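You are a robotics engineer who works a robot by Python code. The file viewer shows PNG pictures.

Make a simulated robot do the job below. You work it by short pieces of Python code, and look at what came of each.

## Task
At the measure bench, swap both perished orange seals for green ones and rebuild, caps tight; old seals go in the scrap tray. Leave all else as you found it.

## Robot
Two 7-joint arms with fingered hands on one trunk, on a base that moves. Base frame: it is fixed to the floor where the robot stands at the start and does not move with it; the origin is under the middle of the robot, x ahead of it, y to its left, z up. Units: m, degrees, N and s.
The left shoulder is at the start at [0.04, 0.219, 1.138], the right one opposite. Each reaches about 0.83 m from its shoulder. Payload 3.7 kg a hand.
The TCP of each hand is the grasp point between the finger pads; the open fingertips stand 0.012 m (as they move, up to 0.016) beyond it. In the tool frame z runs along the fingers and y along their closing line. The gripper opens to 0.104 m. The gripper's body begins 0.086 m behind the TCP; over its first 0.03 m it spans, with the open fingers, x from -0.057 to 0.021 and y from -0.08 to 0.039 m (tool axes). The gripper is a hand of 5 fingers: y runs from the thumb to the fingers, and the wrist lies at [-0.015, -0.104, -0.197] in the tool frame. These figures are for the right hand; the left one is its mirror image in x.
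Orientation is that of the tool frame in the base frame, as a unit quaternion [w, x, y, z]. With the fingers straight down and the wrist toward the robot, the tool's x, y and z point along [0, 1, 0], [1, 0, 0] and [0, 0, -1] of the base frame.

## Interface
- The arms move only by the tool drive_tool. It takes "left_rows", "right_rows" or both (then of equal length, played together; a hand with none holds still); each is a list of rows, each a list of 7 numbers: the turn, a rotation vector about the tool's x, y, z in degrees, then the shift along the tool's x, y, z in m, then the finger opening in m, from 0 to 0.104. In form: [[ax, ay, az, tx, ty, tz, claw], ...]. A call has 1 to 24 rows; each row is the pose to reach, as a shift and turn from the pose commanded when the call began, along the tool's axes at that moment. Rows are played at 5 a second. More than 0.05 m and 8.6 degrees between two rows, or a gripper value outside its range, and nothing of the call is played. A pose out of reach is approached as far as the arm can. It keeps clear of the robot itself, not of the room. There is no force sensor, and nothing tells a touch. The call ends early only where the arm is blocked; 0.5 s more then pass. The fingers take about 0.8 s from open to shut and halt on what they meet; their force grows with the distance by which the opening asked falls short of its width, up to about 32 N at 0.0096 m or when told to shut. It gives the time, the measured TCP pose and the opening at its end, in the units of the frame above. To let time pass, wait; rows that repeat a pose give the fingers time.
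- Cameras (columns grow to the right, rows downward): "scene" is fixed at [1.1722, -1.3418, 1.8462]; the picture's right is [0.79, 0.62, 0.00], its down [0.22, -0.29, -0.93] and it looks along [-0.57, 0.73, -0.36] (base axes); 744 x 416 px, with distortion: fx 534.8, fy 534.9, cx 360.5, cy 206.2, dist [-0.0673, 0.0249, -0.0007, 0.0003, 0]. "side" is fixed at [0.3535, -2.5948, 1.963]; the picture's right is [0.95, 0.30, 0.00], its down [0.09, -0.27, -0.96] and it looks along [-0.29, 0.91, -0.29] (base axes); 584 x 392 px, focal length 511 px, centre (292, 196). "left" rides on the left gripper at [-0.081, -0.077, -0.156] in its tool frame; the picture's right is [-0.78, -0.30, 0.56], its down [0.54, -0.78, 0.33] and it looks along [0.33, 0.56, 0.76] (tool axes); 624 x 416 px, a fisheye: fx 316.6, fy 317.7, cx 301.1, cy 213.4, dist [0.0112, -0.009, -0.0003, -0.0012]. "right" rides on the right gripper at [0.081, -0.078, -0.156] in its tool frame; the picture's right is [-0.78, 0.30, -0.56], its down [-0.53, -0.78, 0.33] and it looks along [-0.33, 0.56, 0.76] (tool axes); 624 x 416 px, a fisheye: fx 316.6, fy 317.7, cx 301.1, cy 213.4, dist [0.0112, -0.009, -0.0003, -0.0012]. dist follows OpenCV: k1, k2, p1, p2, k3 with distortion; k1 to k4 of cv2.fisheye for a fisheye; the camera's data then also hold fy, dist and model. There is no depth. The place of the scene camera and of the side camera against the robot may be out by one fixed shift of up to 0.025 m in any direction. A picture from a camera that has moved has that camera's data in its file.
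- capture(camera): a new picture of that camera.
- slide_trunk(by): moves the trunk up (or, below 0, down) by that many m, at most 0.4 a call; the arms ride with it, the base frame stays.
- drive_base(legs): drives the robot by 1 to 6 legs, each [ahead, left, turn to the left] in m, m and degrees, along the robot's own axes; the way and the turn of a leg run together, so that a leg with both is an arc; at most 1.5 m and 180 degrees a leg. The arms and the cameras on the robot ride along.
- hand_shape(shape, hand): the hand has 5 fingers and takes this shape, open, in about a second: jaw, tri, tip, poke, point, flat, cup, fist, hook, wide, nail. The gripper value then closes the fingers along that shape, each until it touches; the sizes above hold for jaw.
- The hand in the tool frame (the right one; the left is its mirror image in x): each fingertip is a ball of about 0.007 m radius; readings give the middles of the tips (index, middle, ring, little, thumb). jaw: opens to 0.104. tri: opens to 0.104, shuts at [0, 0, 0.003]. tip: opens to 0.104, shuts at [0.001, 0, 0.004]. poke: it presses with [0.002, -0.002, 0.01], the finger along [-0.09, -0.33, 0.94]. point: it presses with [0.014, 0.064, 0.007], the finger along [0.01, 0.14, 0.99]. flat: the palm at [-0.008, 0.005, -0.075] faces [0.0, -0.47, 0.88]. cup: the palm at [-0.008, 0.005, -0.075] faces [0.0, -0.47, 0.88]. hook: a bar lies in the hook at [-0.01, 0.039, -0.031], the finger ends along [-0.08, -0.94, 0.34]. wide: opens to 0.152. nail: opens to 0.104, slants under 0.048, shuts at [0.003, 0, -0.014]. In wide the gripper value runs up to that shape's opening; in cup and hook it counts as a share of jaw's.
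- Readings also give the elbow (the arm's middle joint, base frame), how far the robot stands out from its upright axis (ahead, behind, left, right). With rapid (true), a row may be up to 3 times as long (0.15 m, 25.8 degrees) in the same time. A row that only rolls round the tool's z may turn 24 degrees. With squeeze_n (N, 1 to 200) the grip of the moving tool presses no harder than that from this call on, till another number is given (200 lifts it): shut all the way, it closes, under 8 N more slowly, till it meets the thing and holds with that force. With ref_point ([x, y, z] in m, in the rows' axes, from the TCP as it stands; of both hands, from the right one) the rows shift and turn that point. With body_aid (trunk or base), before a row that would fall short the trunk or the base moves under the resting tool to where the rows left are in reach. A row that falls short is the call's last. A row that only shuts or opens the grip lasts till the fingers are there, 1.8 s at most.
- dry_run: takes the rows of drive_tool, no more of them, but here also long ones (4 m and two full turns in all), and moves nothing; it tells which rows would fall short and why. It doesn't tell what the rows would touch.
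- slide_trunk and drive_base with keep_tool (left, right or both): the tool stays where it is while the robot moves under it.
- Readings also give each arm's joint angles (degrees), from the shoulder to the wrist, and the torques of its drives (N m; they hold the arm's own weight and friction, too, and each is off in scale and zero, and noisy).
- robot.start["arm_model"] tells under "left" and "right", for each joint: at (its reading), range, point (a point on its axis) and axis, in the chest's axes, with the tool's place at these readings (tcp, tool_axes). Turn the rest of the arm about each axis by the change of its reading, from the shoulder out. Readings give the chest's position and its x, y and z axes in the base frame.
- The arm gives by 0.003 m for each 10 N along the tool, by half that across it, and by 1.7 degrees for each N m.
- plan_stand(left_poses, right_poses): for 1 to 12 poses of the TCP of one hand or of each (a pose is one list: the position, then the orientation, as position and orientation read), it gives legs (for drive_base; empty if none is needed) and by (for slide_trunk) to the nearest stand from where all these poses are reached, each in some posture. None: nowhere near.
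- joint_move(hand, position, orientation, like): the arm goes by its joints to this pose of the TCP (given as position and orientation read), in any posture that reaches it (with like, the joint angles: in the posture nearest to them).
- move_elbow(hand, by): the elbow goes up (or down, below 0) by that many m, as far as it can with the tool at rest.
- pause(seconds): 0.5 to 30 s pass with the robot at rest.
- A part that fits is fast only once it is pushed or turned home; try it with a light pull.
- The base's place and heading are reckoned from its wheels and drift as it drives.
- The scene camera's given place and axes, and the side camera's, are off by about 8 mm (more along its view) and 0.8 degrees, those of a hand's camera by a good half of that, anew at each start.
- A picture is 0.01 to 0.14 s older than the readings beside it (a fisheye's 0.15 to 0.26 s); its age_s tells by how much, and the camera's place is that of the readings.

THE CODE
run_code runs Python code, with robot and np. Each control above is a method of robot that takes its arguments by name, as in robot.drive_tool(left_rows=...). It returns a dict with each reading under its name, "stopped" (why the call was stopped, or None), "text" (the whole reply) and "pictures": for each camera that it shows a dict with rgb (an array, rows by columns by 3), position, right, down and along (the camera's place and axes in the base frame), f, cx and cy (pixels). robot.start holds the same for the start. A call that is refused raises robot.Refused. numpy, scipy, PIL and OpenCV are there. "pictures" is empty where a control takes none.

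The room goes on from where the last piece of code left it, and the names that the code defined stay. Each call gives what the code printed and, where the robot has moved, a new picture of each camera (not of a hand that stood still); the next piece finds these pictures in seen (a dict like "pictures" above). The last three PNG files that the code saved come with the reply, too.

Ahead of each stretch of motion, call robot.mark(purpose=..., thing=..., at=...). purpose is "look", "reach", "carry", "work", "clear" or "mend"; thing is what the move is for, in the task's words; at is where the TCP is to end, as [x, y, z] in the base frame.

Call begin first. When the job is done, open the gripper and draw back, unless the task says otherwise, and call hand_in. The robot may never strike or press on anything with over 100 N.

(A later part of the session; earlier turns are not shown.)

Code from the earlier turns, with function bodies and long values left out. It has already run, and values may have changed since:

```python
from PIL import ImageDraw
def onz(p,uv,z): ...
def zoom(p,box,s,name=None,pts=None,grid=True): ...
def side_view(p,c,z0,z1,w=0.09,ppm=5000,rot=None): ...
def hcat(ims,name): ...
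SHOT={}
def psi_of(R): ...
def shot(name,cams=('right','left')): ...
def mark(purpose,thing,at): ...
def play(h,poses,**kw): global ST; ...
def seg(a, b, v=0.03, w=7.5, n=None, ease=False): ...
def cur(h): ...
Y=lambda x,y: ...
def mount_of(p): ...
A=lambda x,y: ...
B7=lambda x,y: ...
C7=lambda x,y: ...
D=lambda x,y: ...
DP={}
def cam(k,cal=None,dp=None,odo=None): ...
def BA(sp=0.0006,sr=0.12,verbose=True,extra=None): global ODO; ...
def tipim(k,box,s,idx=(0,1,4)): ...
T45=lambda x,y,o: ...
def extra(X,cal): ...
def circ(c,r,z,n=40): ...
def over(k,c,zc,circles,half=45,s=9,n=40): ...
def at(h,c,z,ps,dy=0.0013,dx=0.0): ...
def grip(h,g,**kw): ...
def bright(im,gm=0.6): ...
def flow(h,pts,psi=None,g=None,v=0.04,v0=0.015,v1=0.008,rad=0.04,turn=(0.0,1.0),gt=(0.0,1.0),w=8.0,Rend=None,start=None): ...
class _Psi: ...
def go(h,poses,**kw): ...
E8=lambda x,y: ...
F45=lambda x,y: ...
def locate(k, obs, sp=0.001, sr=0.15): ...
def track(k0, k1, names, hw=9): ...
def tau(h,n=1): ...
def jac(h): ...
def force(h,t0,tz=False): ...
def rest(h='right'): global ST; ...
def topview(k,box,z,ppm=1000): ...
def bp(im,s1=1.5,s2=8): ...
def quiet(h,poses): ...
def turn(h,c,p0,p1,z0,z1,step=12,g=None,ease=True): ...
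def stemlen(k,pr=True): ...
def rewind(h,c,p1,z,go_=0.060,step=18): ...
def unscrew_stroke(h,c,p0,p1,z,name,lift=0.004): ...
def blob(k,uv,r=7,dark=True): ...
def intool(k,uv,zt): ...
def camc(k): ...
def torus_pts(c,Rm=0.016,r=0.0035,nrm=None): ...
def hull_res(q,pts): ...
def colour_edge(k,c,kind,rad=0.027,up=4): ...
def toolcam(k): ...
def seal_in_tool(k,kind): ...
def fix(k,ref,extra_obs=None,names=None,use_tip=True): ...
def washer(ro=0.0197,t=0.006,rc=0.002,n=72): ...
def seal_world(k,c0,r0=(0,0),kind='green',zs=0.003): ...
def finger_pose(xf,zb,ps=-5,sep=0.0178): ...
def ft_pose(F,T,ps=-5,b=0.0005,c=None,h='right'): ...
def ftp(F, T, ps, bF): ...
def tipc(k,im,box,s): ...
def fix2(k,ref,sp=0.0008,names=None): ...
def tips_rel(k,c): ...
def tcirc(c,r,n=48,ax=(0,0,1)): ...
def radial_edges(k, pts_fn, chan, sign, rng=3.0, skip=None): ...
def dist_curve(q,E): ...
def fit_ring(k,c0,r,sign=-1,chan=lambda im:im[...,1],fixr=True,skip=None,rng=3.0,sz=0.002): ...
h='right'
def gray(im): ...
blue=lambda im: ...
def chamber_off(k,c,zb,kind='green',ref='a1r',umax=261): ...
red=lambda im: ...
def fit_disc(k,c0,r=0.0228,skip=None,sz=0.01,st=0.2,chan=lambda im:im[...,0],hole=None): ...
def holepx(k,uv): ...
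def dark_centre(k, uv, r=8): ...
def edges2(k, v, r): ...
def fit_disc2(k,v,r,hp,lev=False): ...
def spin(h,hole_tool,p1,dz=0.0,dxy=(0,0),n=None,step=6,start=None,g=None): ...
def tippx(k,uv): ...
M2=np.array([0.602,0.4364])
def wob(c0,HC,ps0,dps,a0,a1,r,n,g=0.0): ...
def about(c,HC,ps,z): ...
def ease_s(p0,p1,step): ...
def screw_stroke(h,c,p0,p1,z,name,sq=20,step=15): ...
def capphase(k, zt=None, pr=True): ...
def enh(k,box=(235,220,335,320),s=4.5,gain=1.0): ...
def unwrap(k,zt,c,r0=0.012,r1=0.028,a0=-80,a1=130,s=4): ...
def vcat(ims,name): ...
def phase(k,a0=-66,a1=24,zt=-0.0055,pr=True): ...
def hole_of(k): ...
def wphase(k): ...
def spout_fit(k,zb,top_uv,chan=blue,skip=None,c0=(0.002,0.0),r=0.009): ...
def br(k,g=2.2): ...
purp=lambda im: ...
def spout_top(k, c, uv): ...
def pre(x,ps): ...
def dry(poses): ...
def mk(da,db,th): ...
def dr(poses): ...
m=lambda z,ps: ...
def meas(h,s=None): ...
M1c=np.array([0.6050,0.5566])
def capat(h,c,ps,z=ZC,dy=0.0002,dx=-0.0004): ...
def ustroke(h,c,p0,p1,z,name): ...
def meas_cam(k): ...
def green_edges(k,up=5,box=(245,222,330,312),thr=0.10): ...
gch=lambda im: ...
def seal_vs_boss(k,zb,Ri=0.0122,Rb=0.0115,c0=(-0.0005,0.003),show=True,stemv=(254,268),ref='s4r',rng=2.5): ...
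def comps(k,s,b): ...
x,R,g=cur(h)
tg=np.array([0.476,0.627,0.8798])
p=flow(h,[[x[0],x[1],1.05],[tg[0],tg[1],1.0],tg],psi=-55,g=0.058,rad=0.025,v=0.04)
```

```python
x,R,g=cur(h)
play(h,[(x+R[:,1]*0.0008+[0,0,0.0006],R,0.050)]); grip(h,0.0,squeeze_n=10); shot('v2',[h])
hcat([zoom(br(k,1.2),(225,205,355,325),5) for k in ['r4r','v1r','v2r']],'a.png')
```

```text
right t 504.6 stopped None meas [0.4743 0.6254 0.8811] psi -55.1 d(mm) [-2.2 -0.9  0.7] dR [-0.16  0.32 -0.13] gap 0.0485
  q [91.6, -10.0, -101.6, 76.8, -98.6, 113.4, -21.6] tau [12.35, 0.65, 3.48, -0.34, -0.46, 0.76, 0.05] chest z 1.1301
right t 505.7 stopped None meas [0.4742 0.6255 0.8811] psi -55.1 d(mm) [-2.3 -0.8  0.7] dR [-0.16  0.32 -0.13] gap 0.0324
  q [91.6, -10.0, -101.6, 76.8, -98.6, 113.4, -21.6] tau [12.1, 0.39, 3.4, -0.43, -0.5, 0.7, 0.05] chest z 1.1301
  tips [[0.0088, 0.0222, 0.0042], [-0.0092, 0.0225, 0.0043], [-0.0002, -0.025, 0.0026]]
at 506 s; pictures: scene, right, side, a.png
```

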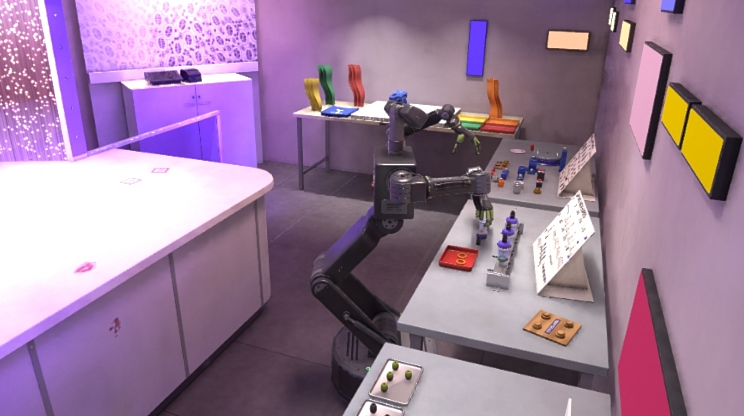

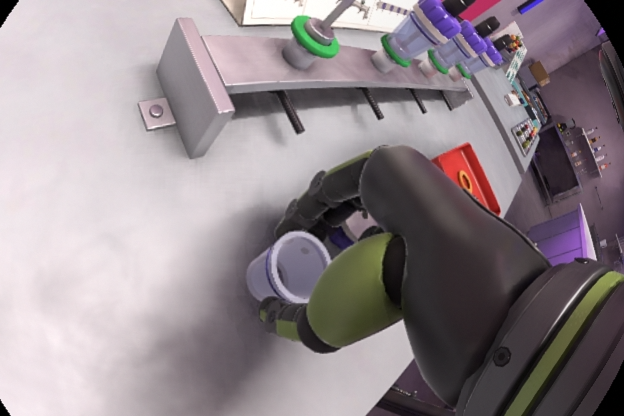

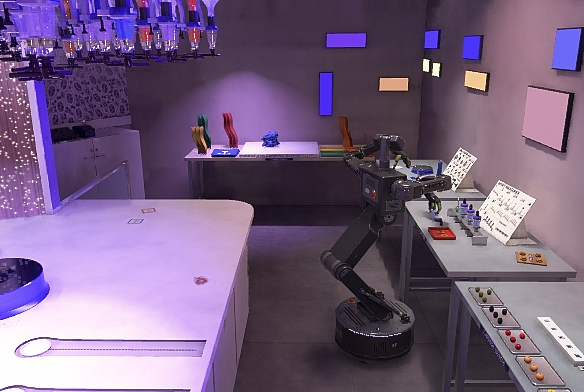

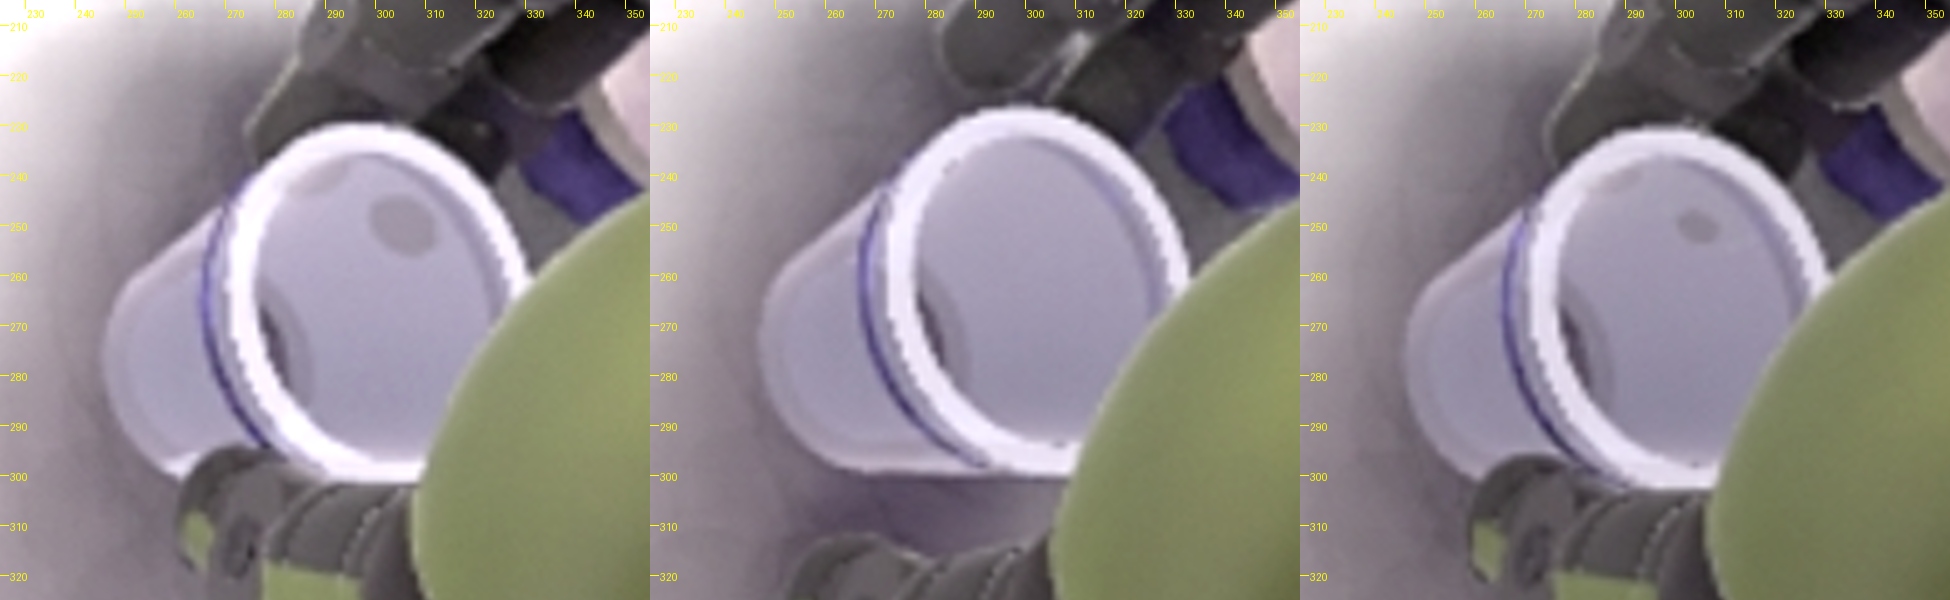

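```python
x,R,g=cur(h); tg=np.array([0.6063,0.5568,0.975])
mark('carry','chamber onto measure 1',[0.606,0.556,0.963])
p=flow(h,[[x[0],x[1],0.97],[0.53,0.598,1.07],[tg[0],tg[1],1.07],[tg[0],tg[1],1.04]],psi=-55,rad=0.022,v=0.04,v1=0.012)
p+=seg(p[-1],(tg,R,0.0),v=0.013,n=5)+[(tg,R,0.0)]
for q in p: print(q[0],end=' ')
print(len(p),quiet(h,p))
go(h,p); rest(); shot('v3',[h]); t0=tau(h)
f,s=chamber_off('v3r',M1c,0.0313,ref='r3r')
hcat([zoom(br(k,1.2),(225,205,355,325),5) for k in ['r3r','v2r','v3r']],'a.png')
```

```text
[0.4765 0.6263 0.8989] [0.4765 0.6263 0.925 ] [0.4771 0.626  0.9585] [0.4895 0.6195 0.9943] [0.5073 0.61   1.0275] [0.5252 0.6005 1.059 ] [0.5514 0.5864 1.07  ] [0.5762 0.5731 1.07  ] [0.5965 0.5621 1.0681] [0.6059 0.557  1.0539] [0.6063 0.5568 1.04  ] [0.6063 0.5568 1.027 ] [0.6063 0.5568 1.014 ] [0.6063 0.5568 1.001 ] [0.6063 0.5568 0.988 ] [0.6063 0.5568 0.975 ] [0.6063 0.5568 0.975 ] 17 True
right t 509.5 stopped None meas [0.6056 0.5552 0.9742] psi -55.1 d(mm) [-0.7 -1.6 -0.8] dR [-0.16  0.32 -0.13] gap 0.0305
  q [112.8, 1.0, -117.8, 72.4, -84.4, 100.2, -43.9] tau [14.1, 2.91, 2.89, -1.85, -0.75, 0.63, 0.04] chest z 1.1306
right t 510.0 stopped None meas [0.6056 0.5552 0.9745] psi -55.1 d(mm) [-0.7 -1.6 -0.5] dR [-0.16  0.32 -0.13] gap 0.0305
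  q [112.8, 1.0, -117.7, 72.4, -84.3, 100.2, -43.9] tau [13.95, 2.48, 2.77, -1.92, -0.83, 0.59, 0.03] chest z 1.1306
v3r 11 true [0.606  0.5554 0.9744] true-cmd [-0.3 -1.4 -0.6]
v3r ring [ 0.67  0.6  31.3  16.1 ] n 10 res 0.51
v3r ring [-0.2  -0.58 47.38 19.4 ] n 36 res 0.19
  foot [0.6068 0.5553 0.9431] seal [0.6053 0.5557 0.927 ] foot-seal mm [ 1.5 -0.5]
at 510 s; pictures: scene, right, side, a.png
```

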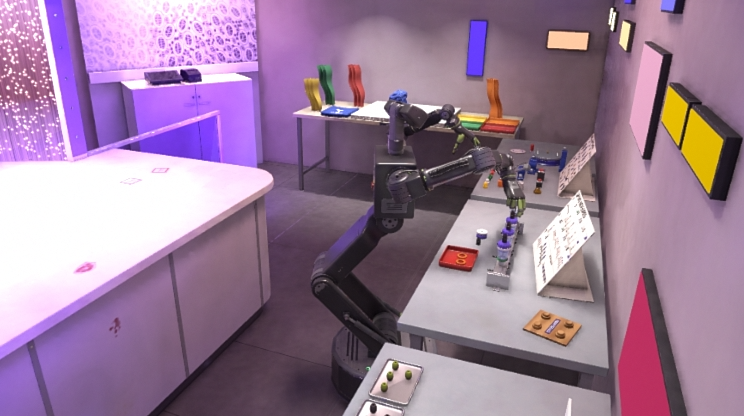

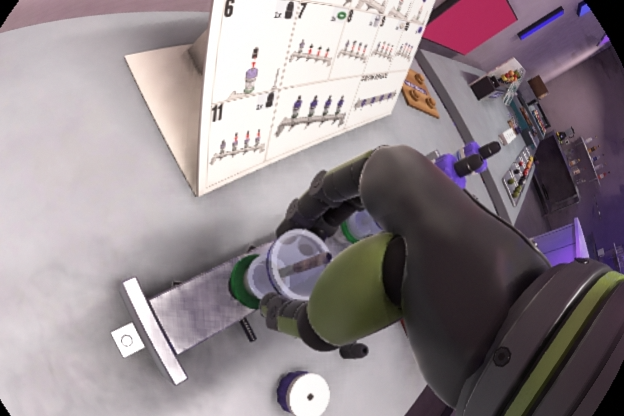

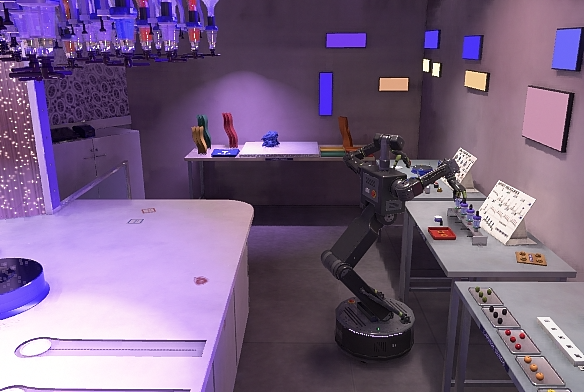

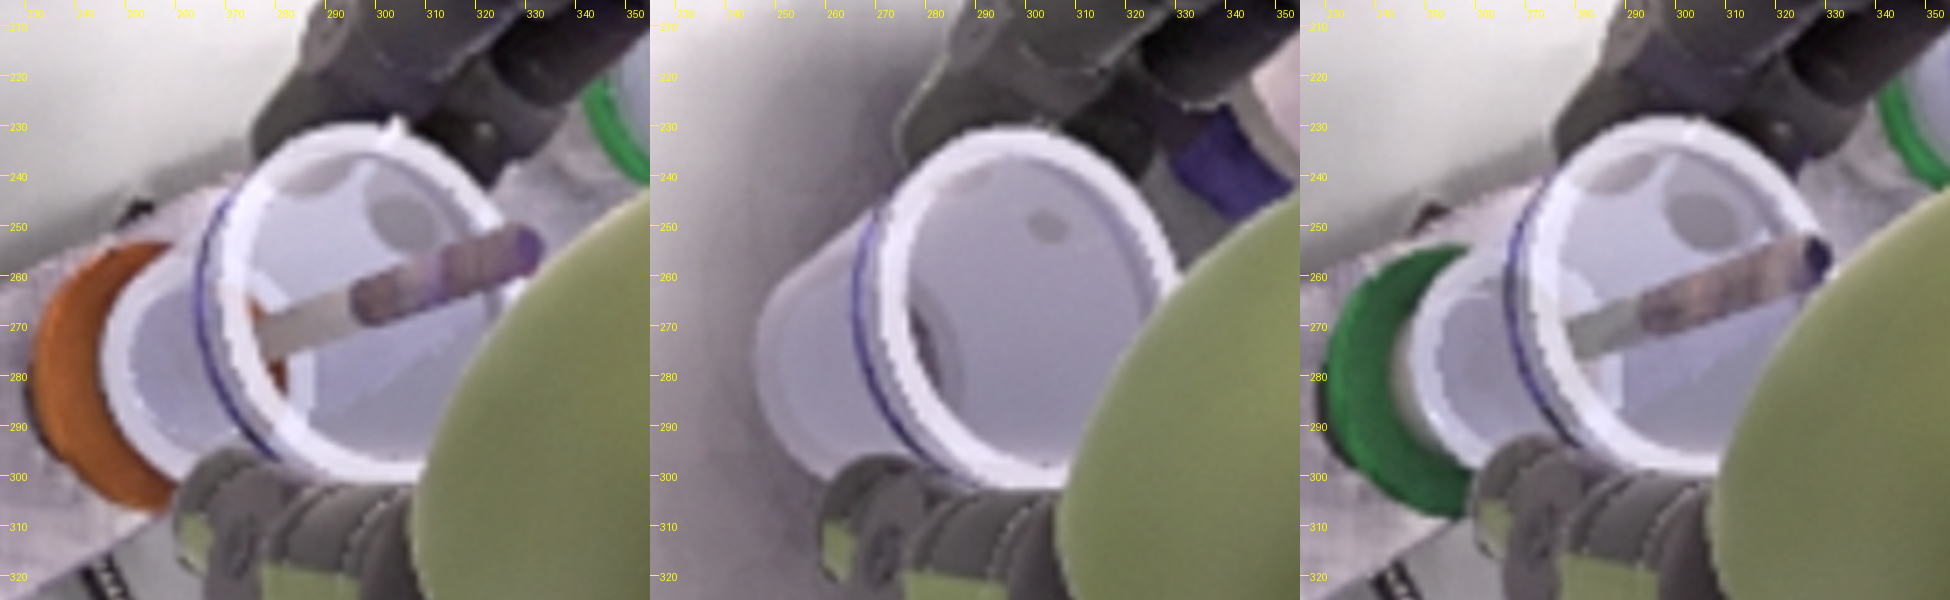

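```python
ims=[]
for k,zb,c0 in [('r2r',0.0316,(0.002,-0.001)),('r3r',0.0316,(0.002,-0.001)),('v3r',0.0313,(0.0007,0.0006))]:
    x_,R_=cam(k)['tool']
    ch=(lambda im:im[...,2]) 
    vb,E=fit_ring(k,[c0[0],c0[1],zb],0.0161,sign=-1,chan=ch,fixr=True,sz=0.00001,rng=2,skip=lambda q:q[0]>261)
    vi,E2=fit_ring(k,[c0[0],c0[1],-0.0087],0.0185,sign=+1,chan=lambda im:im[...,0],fixr=False,sz=0.00001,rng=2,skip=lambda q:q[0]>306 and q[1]>250)
    print('  foot world',x_+R_@vb[:3],'top world',x_+R_@vi[:3])
    im=zoom(br(k,1.1),(225,215,345,315),5.5,pts=np.r_[tcirc(vb[:3],0.0161,40),tcirc(vi[:3],vi[3],40)]); d=ImageDraw.Draw(im)
    for e in np.r_[E,E2]: d.ellipse([(e[0]-225)*5.5-2,(e[1]-215)*5.5-2,(e[0]-225)*5.5+2,(e[1]-215)*5.5+2],fill='red')
    ims.append(im)
hcat(ims,'a.png')
for k,uv in [('r2r',(344,249)),('r3r',(330,254)),('v3r',(328.5,256.5))]: print(k,onz(cam(k),np.array(uv,float),1.0095))
```

```text
r2r ring [-0.48 -1.38 31.6  16.1 ] n 30 res 0.15
r2r ring [ 2.86 -1.01 -8.7  18.59] n 27 res 0.71
  foot world [0.6052 0.5565 0.9315] top world [0.6082 0.5582 0.9718]
r3r ring [-1.42 -0.62 31.6  16.1 ] n 29 res 0.11
r3r ring [ 2.26 -1.13 -8.7  18.67] n 27 res 0.71
  foot world [0.6043 0.5571 0.9428] top world [0.6071 0.5596 0.9831]
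v3r ring [-2.05  0.48 31.3  16.1 ] n 28 res 0.15
v3r ring [ 2.39 -0.02 -8.7  18.25] n 23 res 0.64
  foot world [0.6045 0.5538 0.9431] top world [0.608  0.5568 0.9831]
r2r [0.6058 0.5555 1.0095]
r3r [0.6053 0.5565 1.0095]
v3r [0.605  0.5561 1.0095]
at 510 s; pictures: a.png
```

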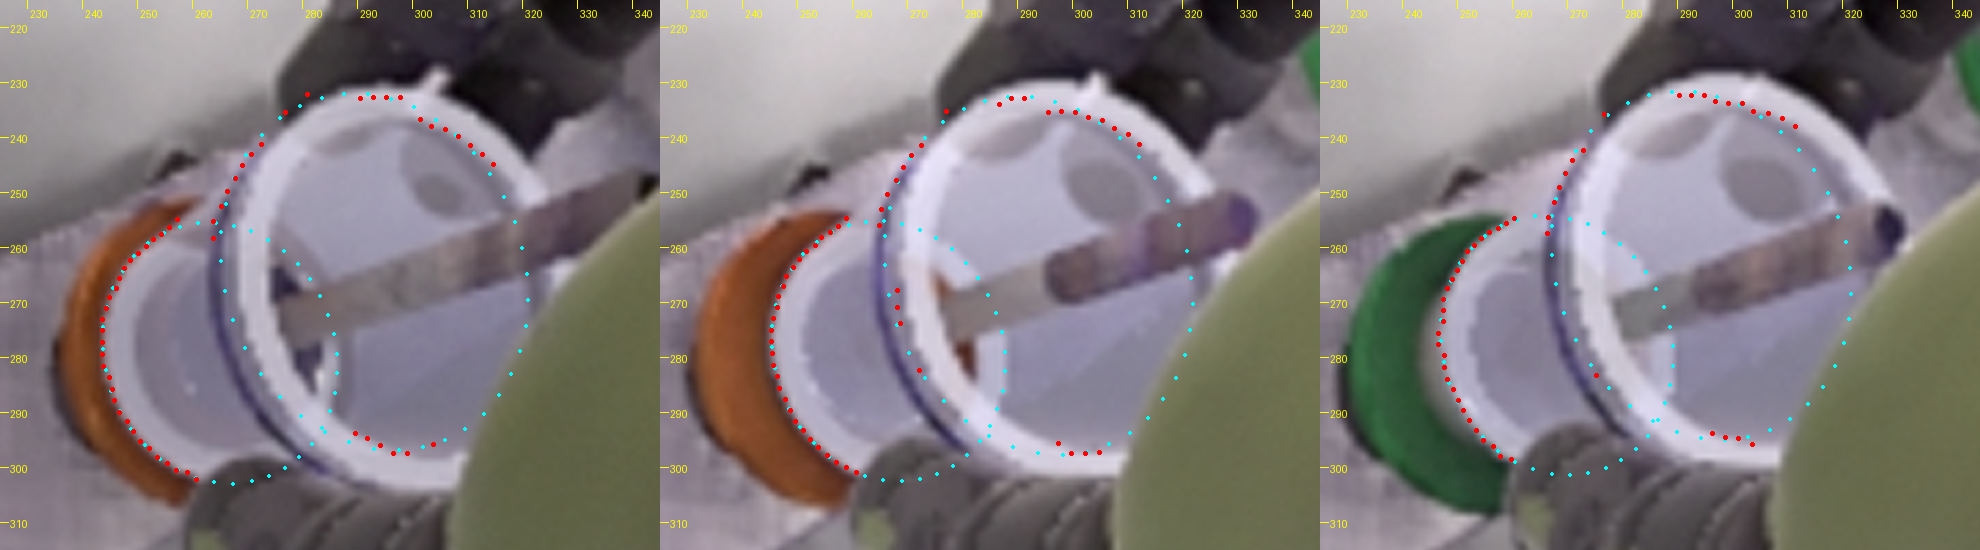

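```python
def foot_off(k,zb=0.0313,c0=(-0.002,0.0005),ref='r3r'):
    x_,R_=fix2(k,ref)
    vb,E=fit_ring(k,[c0[0],c0[1],zb],0.0161,sign=-1,chan=lambda im:im[...,2],fixr=True,sz=0.00001,rng=2.5,skip=lambda q:q[0]>261)
    vs,Es=fit_ring(k,R_.T@(np.r_[M1c,0.927]-x_),0.0194,sign=-1,chan=lambda im:im[...,1]-im[...,0],fixr=True,sz=0.00001,rng=3,skip=lambda q:q[0]>258)
    f,s=x_+R_@vb[:3],x_+R_@vs[:3]; print('  foot',f,'seal',s,'foot-seal',((f-s)[:2]*1000).round(1),'foot-M1',((f[:2]-[0.6052,0.5565])*1000).round(1)); return f,s
x,R,g=cur(h)
go(h,seg(cur(h),(x+[0.0003,0.0020,-0.003],R,0.0),n=3)); rest(); shot('v4',[h])
foot_off('v4r'); print(force(h,t0))
hcat([zoom(br(k,1.1),(225,205,355,325),5) for k in ['r2r','v3r','v4r']],'a.png')
```

```text
right t 510.9 stopped None meas [0.6062 0.5549 0.9724] psi -55.1 d(mm) [-0.4 -3.9  0.4] dR [-0.16  0.32 -0.13] gap 0.0305
  q [112.5, 0.7, -117.9, 71.8, -84.5, 100.0, -44.0] tau [13.46, 1.8, 2.68, -2.11, -0.91, 0.55, 0.04] chest z 1.1306
right t 511.4 stopped None meas [0.6061 0.555  0.9723] psi -55.1 d(mm) [-0.5 -3.8  0.3] dR [-0.16  0.32 -0.13] gap 0.0305
  q [112.4, 0.7, -117.9, 71.8, -84.5, 100.0, -44.0] tau [13.77, 2.3, 2.77, -1.96, -0.85, 0.59, 0.03] chest z 1.1306
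v4r 10 true [0.6071 0.5563 0.9717] true-cmd [ 0.5 -2.5 -0.3]
v4r ring [-1.98  0.42 31.3  16.1 ] n 28 res 0.11
v4r ring [-1.99  0.09 44.72 19.4 ] n 34 res 0.11
  foot [0.6056 0.5548 0.9404] seal [0.6053 0.555  0.927 ] foot-seal [ 0.3 -0.2] foot-M1 [ 0.4 -1.7]
[-0.02 -0.04  0.16]
at 511 s; pictures: scene, side, a.png
```

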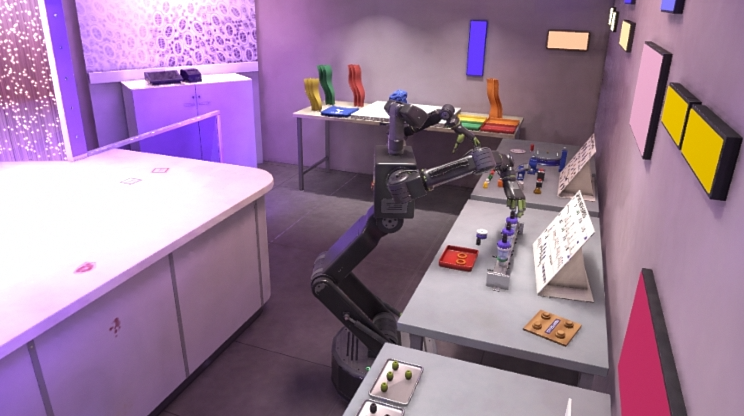

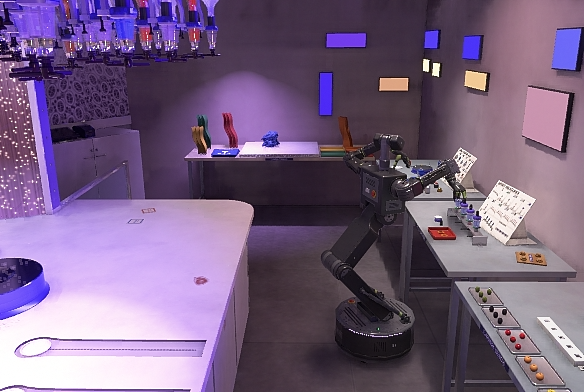

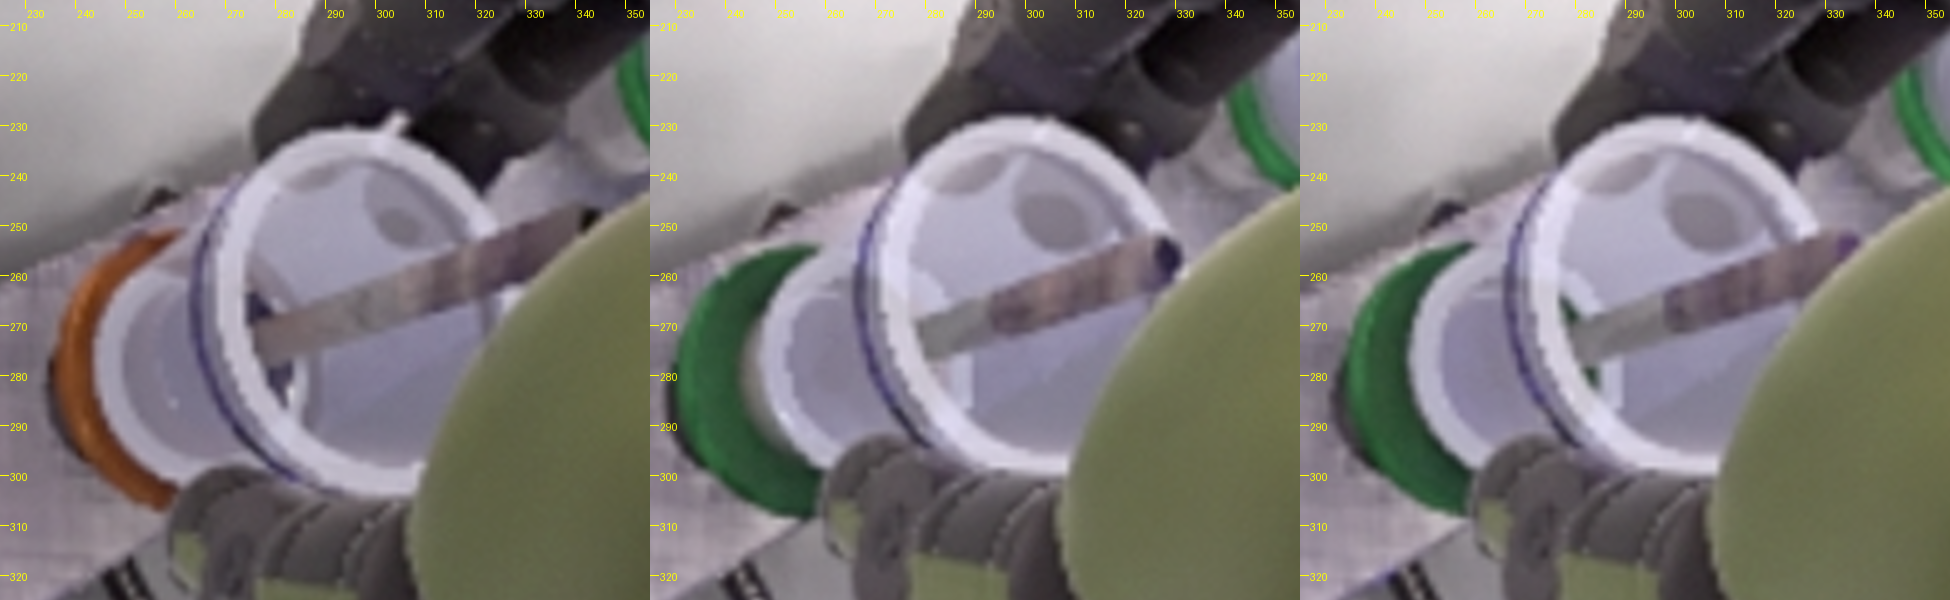

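```python
for k in ['r2r','r3r']:
    x_,R_=cam(k)['tool']
    vb,E=fit_ring(k,[-0.001,-0.001,0.0316],0.0161,sign=-1,chan=lambda im:im[...,2],fixr=True,sz=0.00001,rng=2.5,skip=lambda q:q[0]>261)
    vs,Es=fit_ring(k,R_.T@(np.r_[M1c,0.927]-x_),0.0194,sign=-1,chan=lambda im:im[...,0]-im[...,1],fixr=True,sz=0.00001,rng=3,skip=lambda q:q[0]>258)
    f,s=x_+R_@vb[:3],x_+R_@vs[:3]; print('  foot',f,'seal',s,'foot-seal',((f-s)[:2]*1000).round(1))
# seal against boss: orange (s2r) and green (u8r), nearly the same view
hcat([zoom(br(k,1.3),(248,225,328,305),10) for k in ['s2r','u8r']],'a.png')
```

```text
r2r ring [-0.47 -1.39 31.6  16.1 ] n 30 res 0.11
r2r ring [-0.16 -1.22 36.09 19.4 ] n 32 res 0.21
  foot [0.6052 0.5565 0.9315] seal [0.6055 0.5565 0.927 ] foot-seal [-0.3 -0. ]
r3r ring [-1.41 -0.6  31.6  16.1 ] n 29 res 0.11
r3r ring [-0.69  0.54 47.36 19.4 ] n 37 res 0.28
  foot [0.6043 0.5571 0.9428] seal [0.6055 0.5565 0.927 ] foot-seal [-1.2  0.6]
at 511 s; pictures: a.png
```

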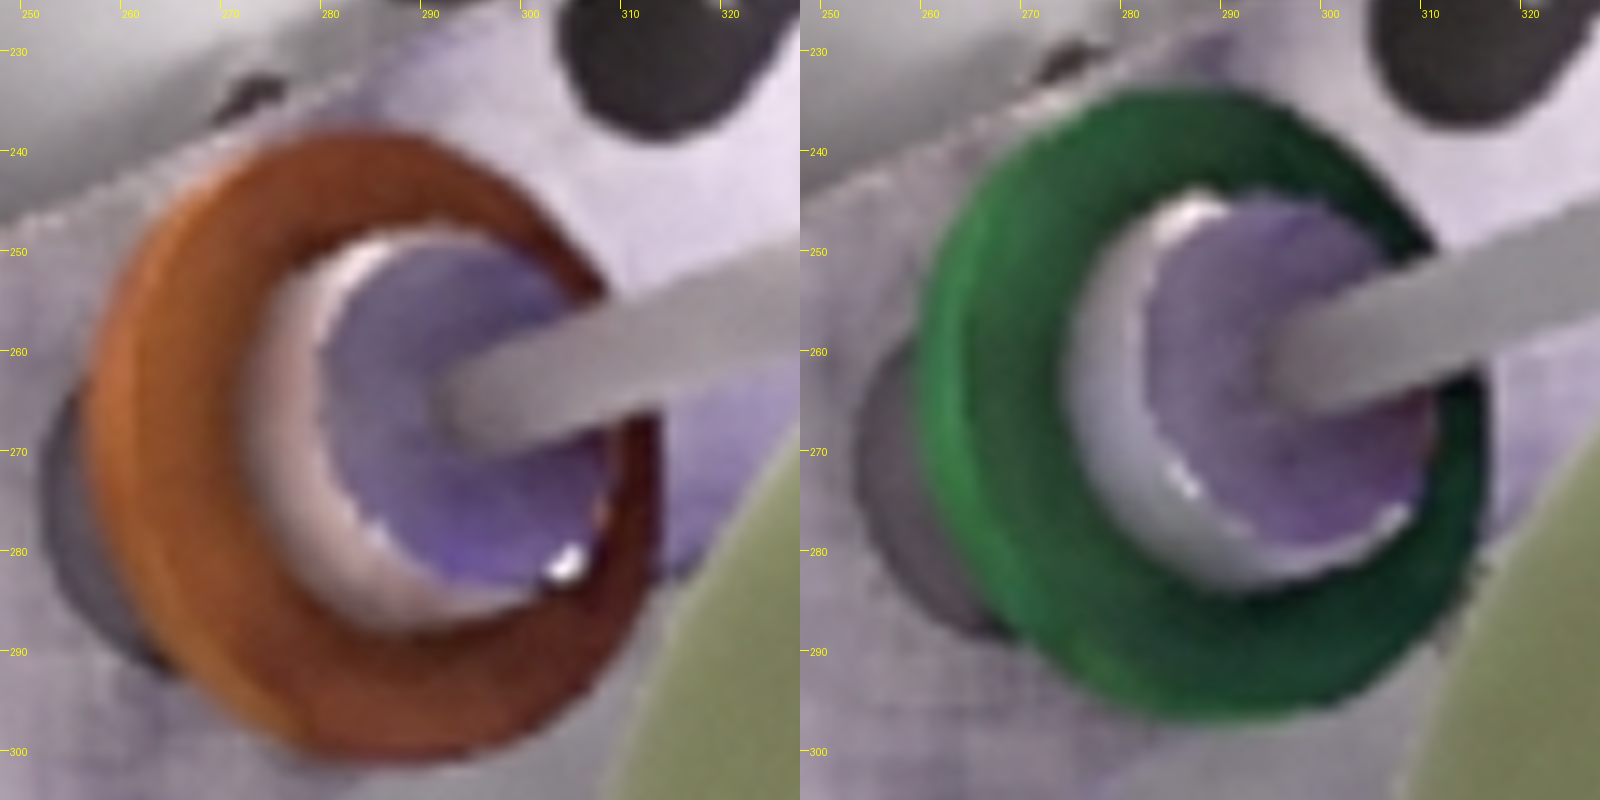

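```python
CH=(-0.002,0.0004)
go(h,spin(h,CH,-58,dz=-0.0055,dxy=(-0.0003,0.0001),n=6)); rest(); shot('v5',[h])
foot_off('v5r'); print(force(h,t0))
hcat([zoom(br(k,1.1),(225,205,355,325),5) for k in ['r2r','v4r','v5r']],'a.png')
```

```text
right t 512.8 stopped None meas [0.6061 0.5566 0.9675] psi -58.2 d(mm) [-0.3 -2.2  1. ] dR [-0.21 -0.14 -0.16] gap 0.0305
  q [111.6, -0.2, -118.2, 70.1, -83.8, 100.9, -41.9] tau [13.49, 1.91, 2.66, -2.11, -0.77, 0.67, 0.07] chest z 1.1306
right t 513.3 stopped None meas [0.6061 0.5566 0.9676] psi -58.2 d(mm) [-0.3 -2.2  1.1] dR [-0.21 -0.14 -0.16] gap 0.0305
  q [111.6, -0.2, -118.1, 70.1, -83.8, 100.9, -41.9] tau [13.94, 2.52, 2.78, -1.94, -0.85, 0.59, 0.03] chest z 1.1306
v5r 8 true [0.6067 0.5576 0.9668] true-cmd [ 0.3 -1.2  0.3]
v5r ring [-2.03  0.45 31.3  16.1 ] n 28 res 0.19
v5r ring [-2.34  0.64 39.78 19.4 ] n 30 res 0.19
  foot [0.6052 0.5561 0.9355] seal [0.6051 0.5558 0.927 ] foot-seal [0.1 0.3] foot-M1 [ 0.  -0.4]
[-0.05  0.   -0.02]
at 513 s; pictures: scene, right, side, a.png
```

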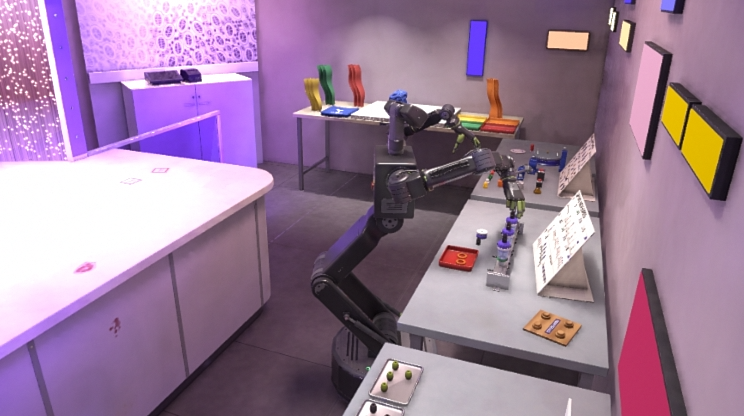

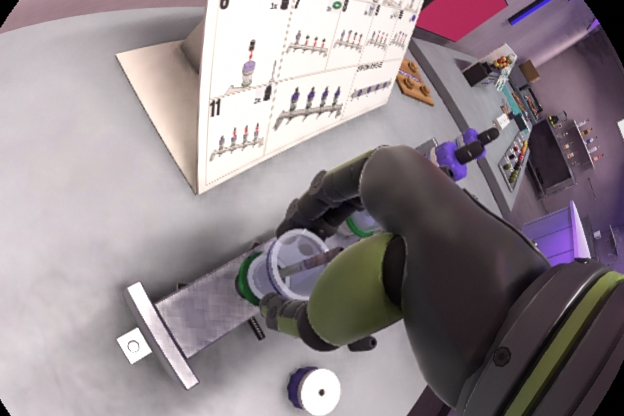

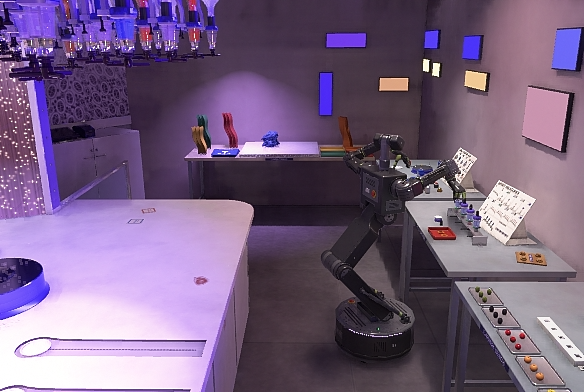

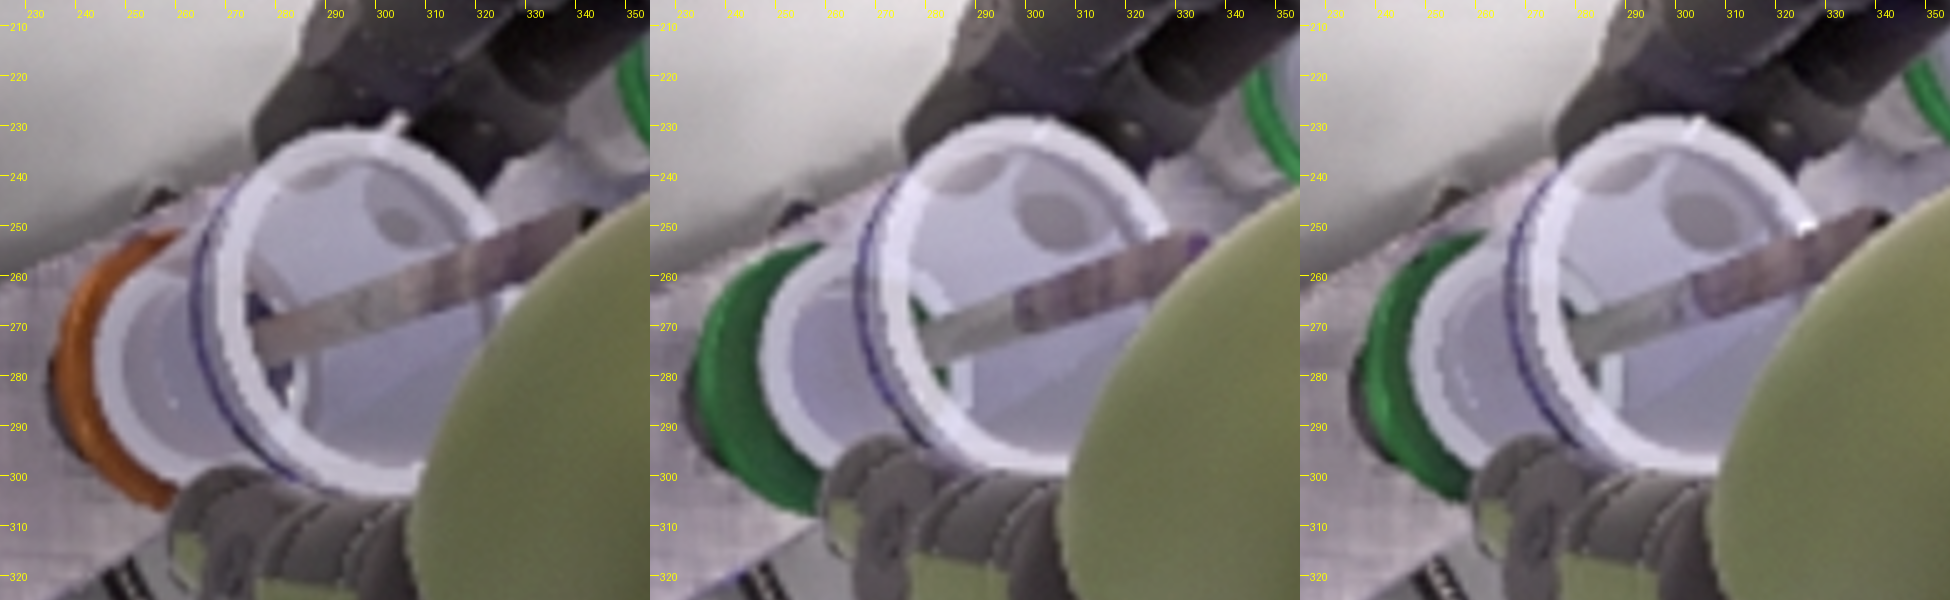

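```python
x,R,g=cur(h)
go(h,seg(cur(h),(x+[0,0,-0.0048],R,0.0),n=4)); shot('v6',[h])
foot_off('v6r'); print(force(h,t0))
hcat([zoom(br(k,1.1),(225,205,355,325),5) for k in ['r2r','v5r','v6r']],'a.png')
```

```text
right t 514.5 stopped None meas [0.6063 0.5563 0.9635] psi -58.2 d(mm) [-0.1 -2.5  1.8] dR [-0.21 -0.14 -0.16] gap 0.0299
  q [111.1, -0.1, -118.4, 70.3, -84.1, 100.5, -41.6] tau [13.6, 2.98, 2.61, -1.83, -0.99, 0.55, 0.07] chest z 1.1306
v6r 5 true [0.6071 0.5573 0.9628] true-cmd [ 0.7 -1.5  1.1]
v6r ring [-1.49  0.36 31.3  16.1 ] n 28 res 0.20
v6r ring [-2.39  0.69 35.78 19.4 ] n 28 res 0.20
  foot [0.6061 0.5562 0.9315] seal [0.6055 0.5554 0.927 ] foot-seal [0.6 0.8] foot-M1 [ 0.9 -0.3]
[-0.76  0.17  0.74]
at 514 s; pictures: scene, right, side, a.png
```

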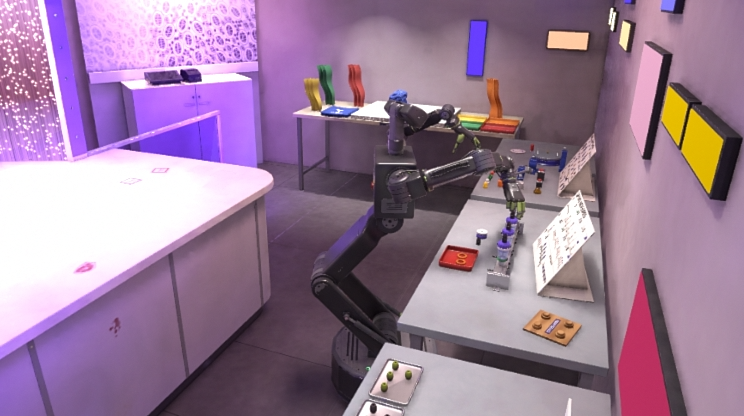

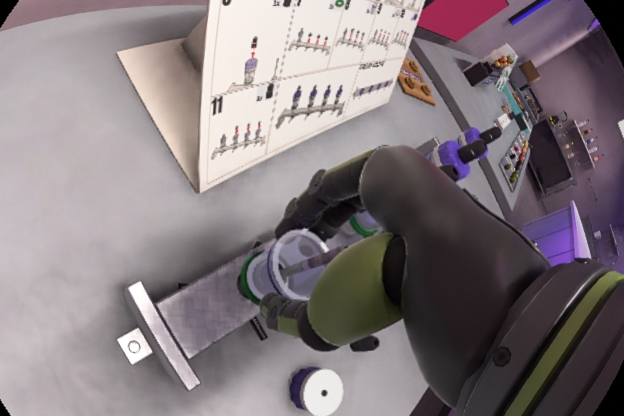

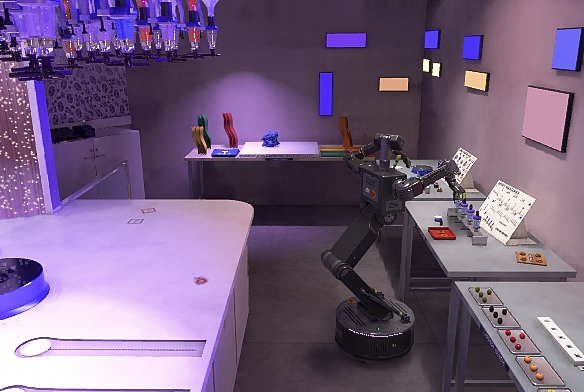

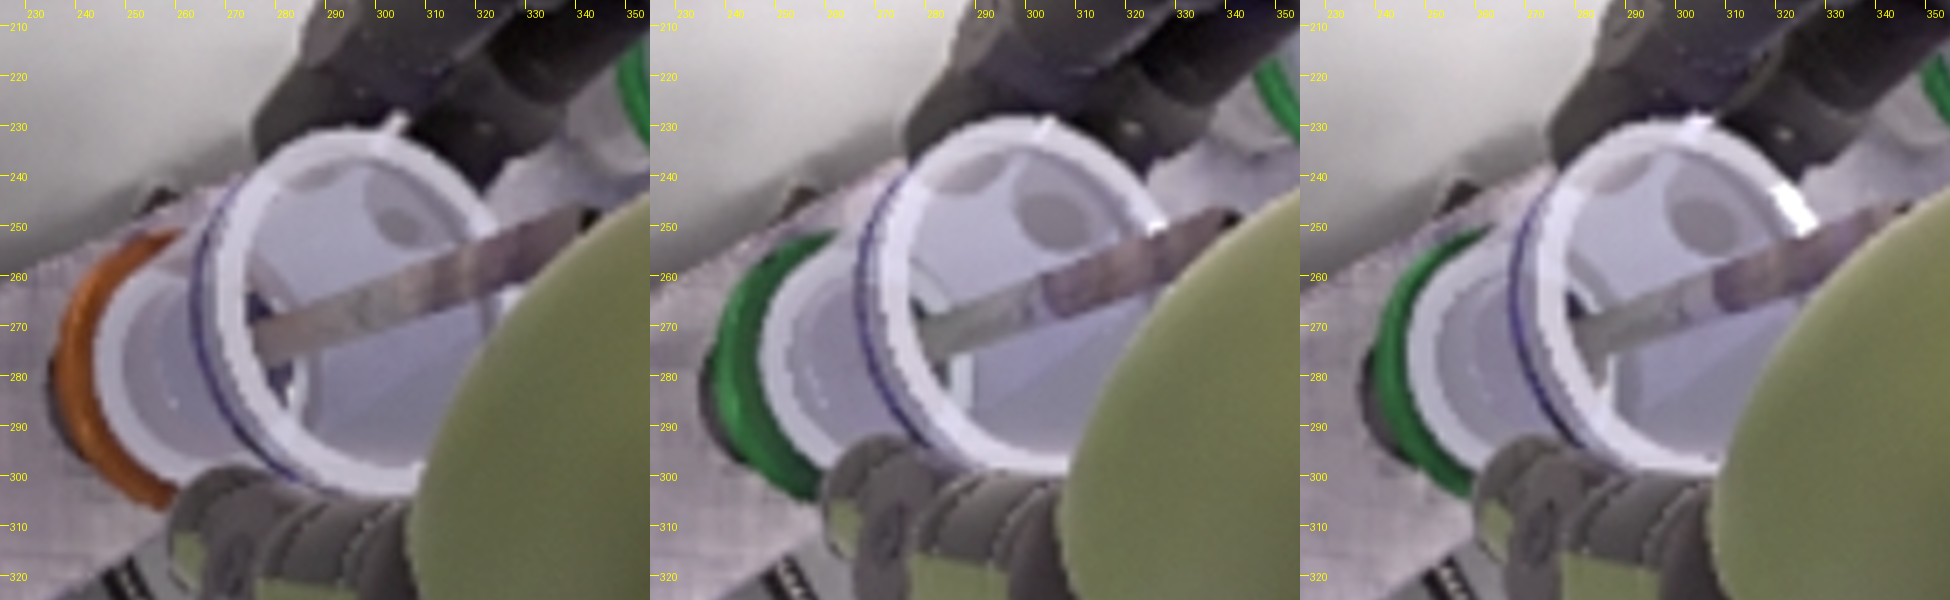

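```python
mark('clear','chamber on measure 1',[0.607,0.557,0.963])
grip(h,0.060); shot('v7',[h]); foot_off('v7r'); print(force(h,t0))
hcat([zoom(br(k,1.1),(225,205,355,325),5) for k in ['r1r','v6r','v7r']],'a.png')
for k in ['q1r','q2r','q3r','q4r','q5r']: print(k,SHOT[k]['cmd'][0],cam(k)['tool'][0],psi_of(SHOT[k]['cmd'][1]),SHOT[k]['tips'][[0,1,4]].tolist())
hcat([zoom(br(k,1.0),(235,215,355,325),4) for k in ['q2r','q3r','q4r','q5r']],'b.png')
```

```text
right t 516.0 stopped None meas [0.6064 0.5562 0.9636] psi -58.2 d(mm) [-0.  -2.7  1.9] dR [-0.21 -0.14 -0.16] gap 0.0597
  q [111.1, -0.1, -118.4, 70.3, -84.1, 100.5, -41.6] tau [13.75, 2.2, 2.77, -1.92, -0.82, 0.6, 0.03] chest z 1.1306
  tips [[0.0095, 0.0376, 0.0042], [-0.0081, 0.0365, 0.0044], [-0.0002, -0.0381, 0.0031]]
v7r 4 true [0.6071 0.5572 0.9627] true-cmd [ 0.7 -1.6  1. ]
v7r ring [-1.76  0.19 31.3  16.1 ] n 28 res 0.18
v7r ring [-2.59 -0.04 35.72 19.4 ] n 26 res 0.20
  foot [0.6057 0.5561 0.9314] seal [0.6049 0.5558 0.927 ] foot-seal [0.8 0.3] foot-M1 [ 0.5 -0.4]
[ 0.1  -0.04  0.17]
q1r [0.6056 0.5572 0.9785] [0.6053 0.5559 0.9767] -54.99999999999999 [[0.009, 0.0378, 0.0043], [-0.008, 0.0382, 0.0019], [-0.0002, -0.0397, 0.003]]
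q2r [0.6056 0.5572 0.9805] [0.6049 0.5551 0.9795] -54.99999999999999 [[0.0088, 0.0248, 0.0043], [-0.0095, 0.0259, 0.0031], [0.0, -0.0286, 0.0028]]
q3r [0.6056 0.5572 1.018 ] [0.6047 0.5557 1.0152] -54.99999999999999 [[0.0088, 0.0248, 0.0043], [-0.0088, 0.0246, 0.004], [0.0007, -0.0277, 0.0027]]
q4r [0.4807 0.5395 0.8728] [0.479  0.5377 0.875 ] -54.99999999999999 [[0.0089, 0.024, 0.0042], [-0.0085, 0.0249, 0.0027], [0.0007, -0.0277, 0.0027]]
q5r [0.4807 0.5395 0.8728] [0.4787 0.5378 0.8746] -54.99999999999999 [[0.0086, 0.0366, 0.0039], [-0.0082, 0.0373, 0.0028], [0.0001, -0.0396, 0.0029]]
at 516 s; pictures: scene, right, side, a.png, b.png
```

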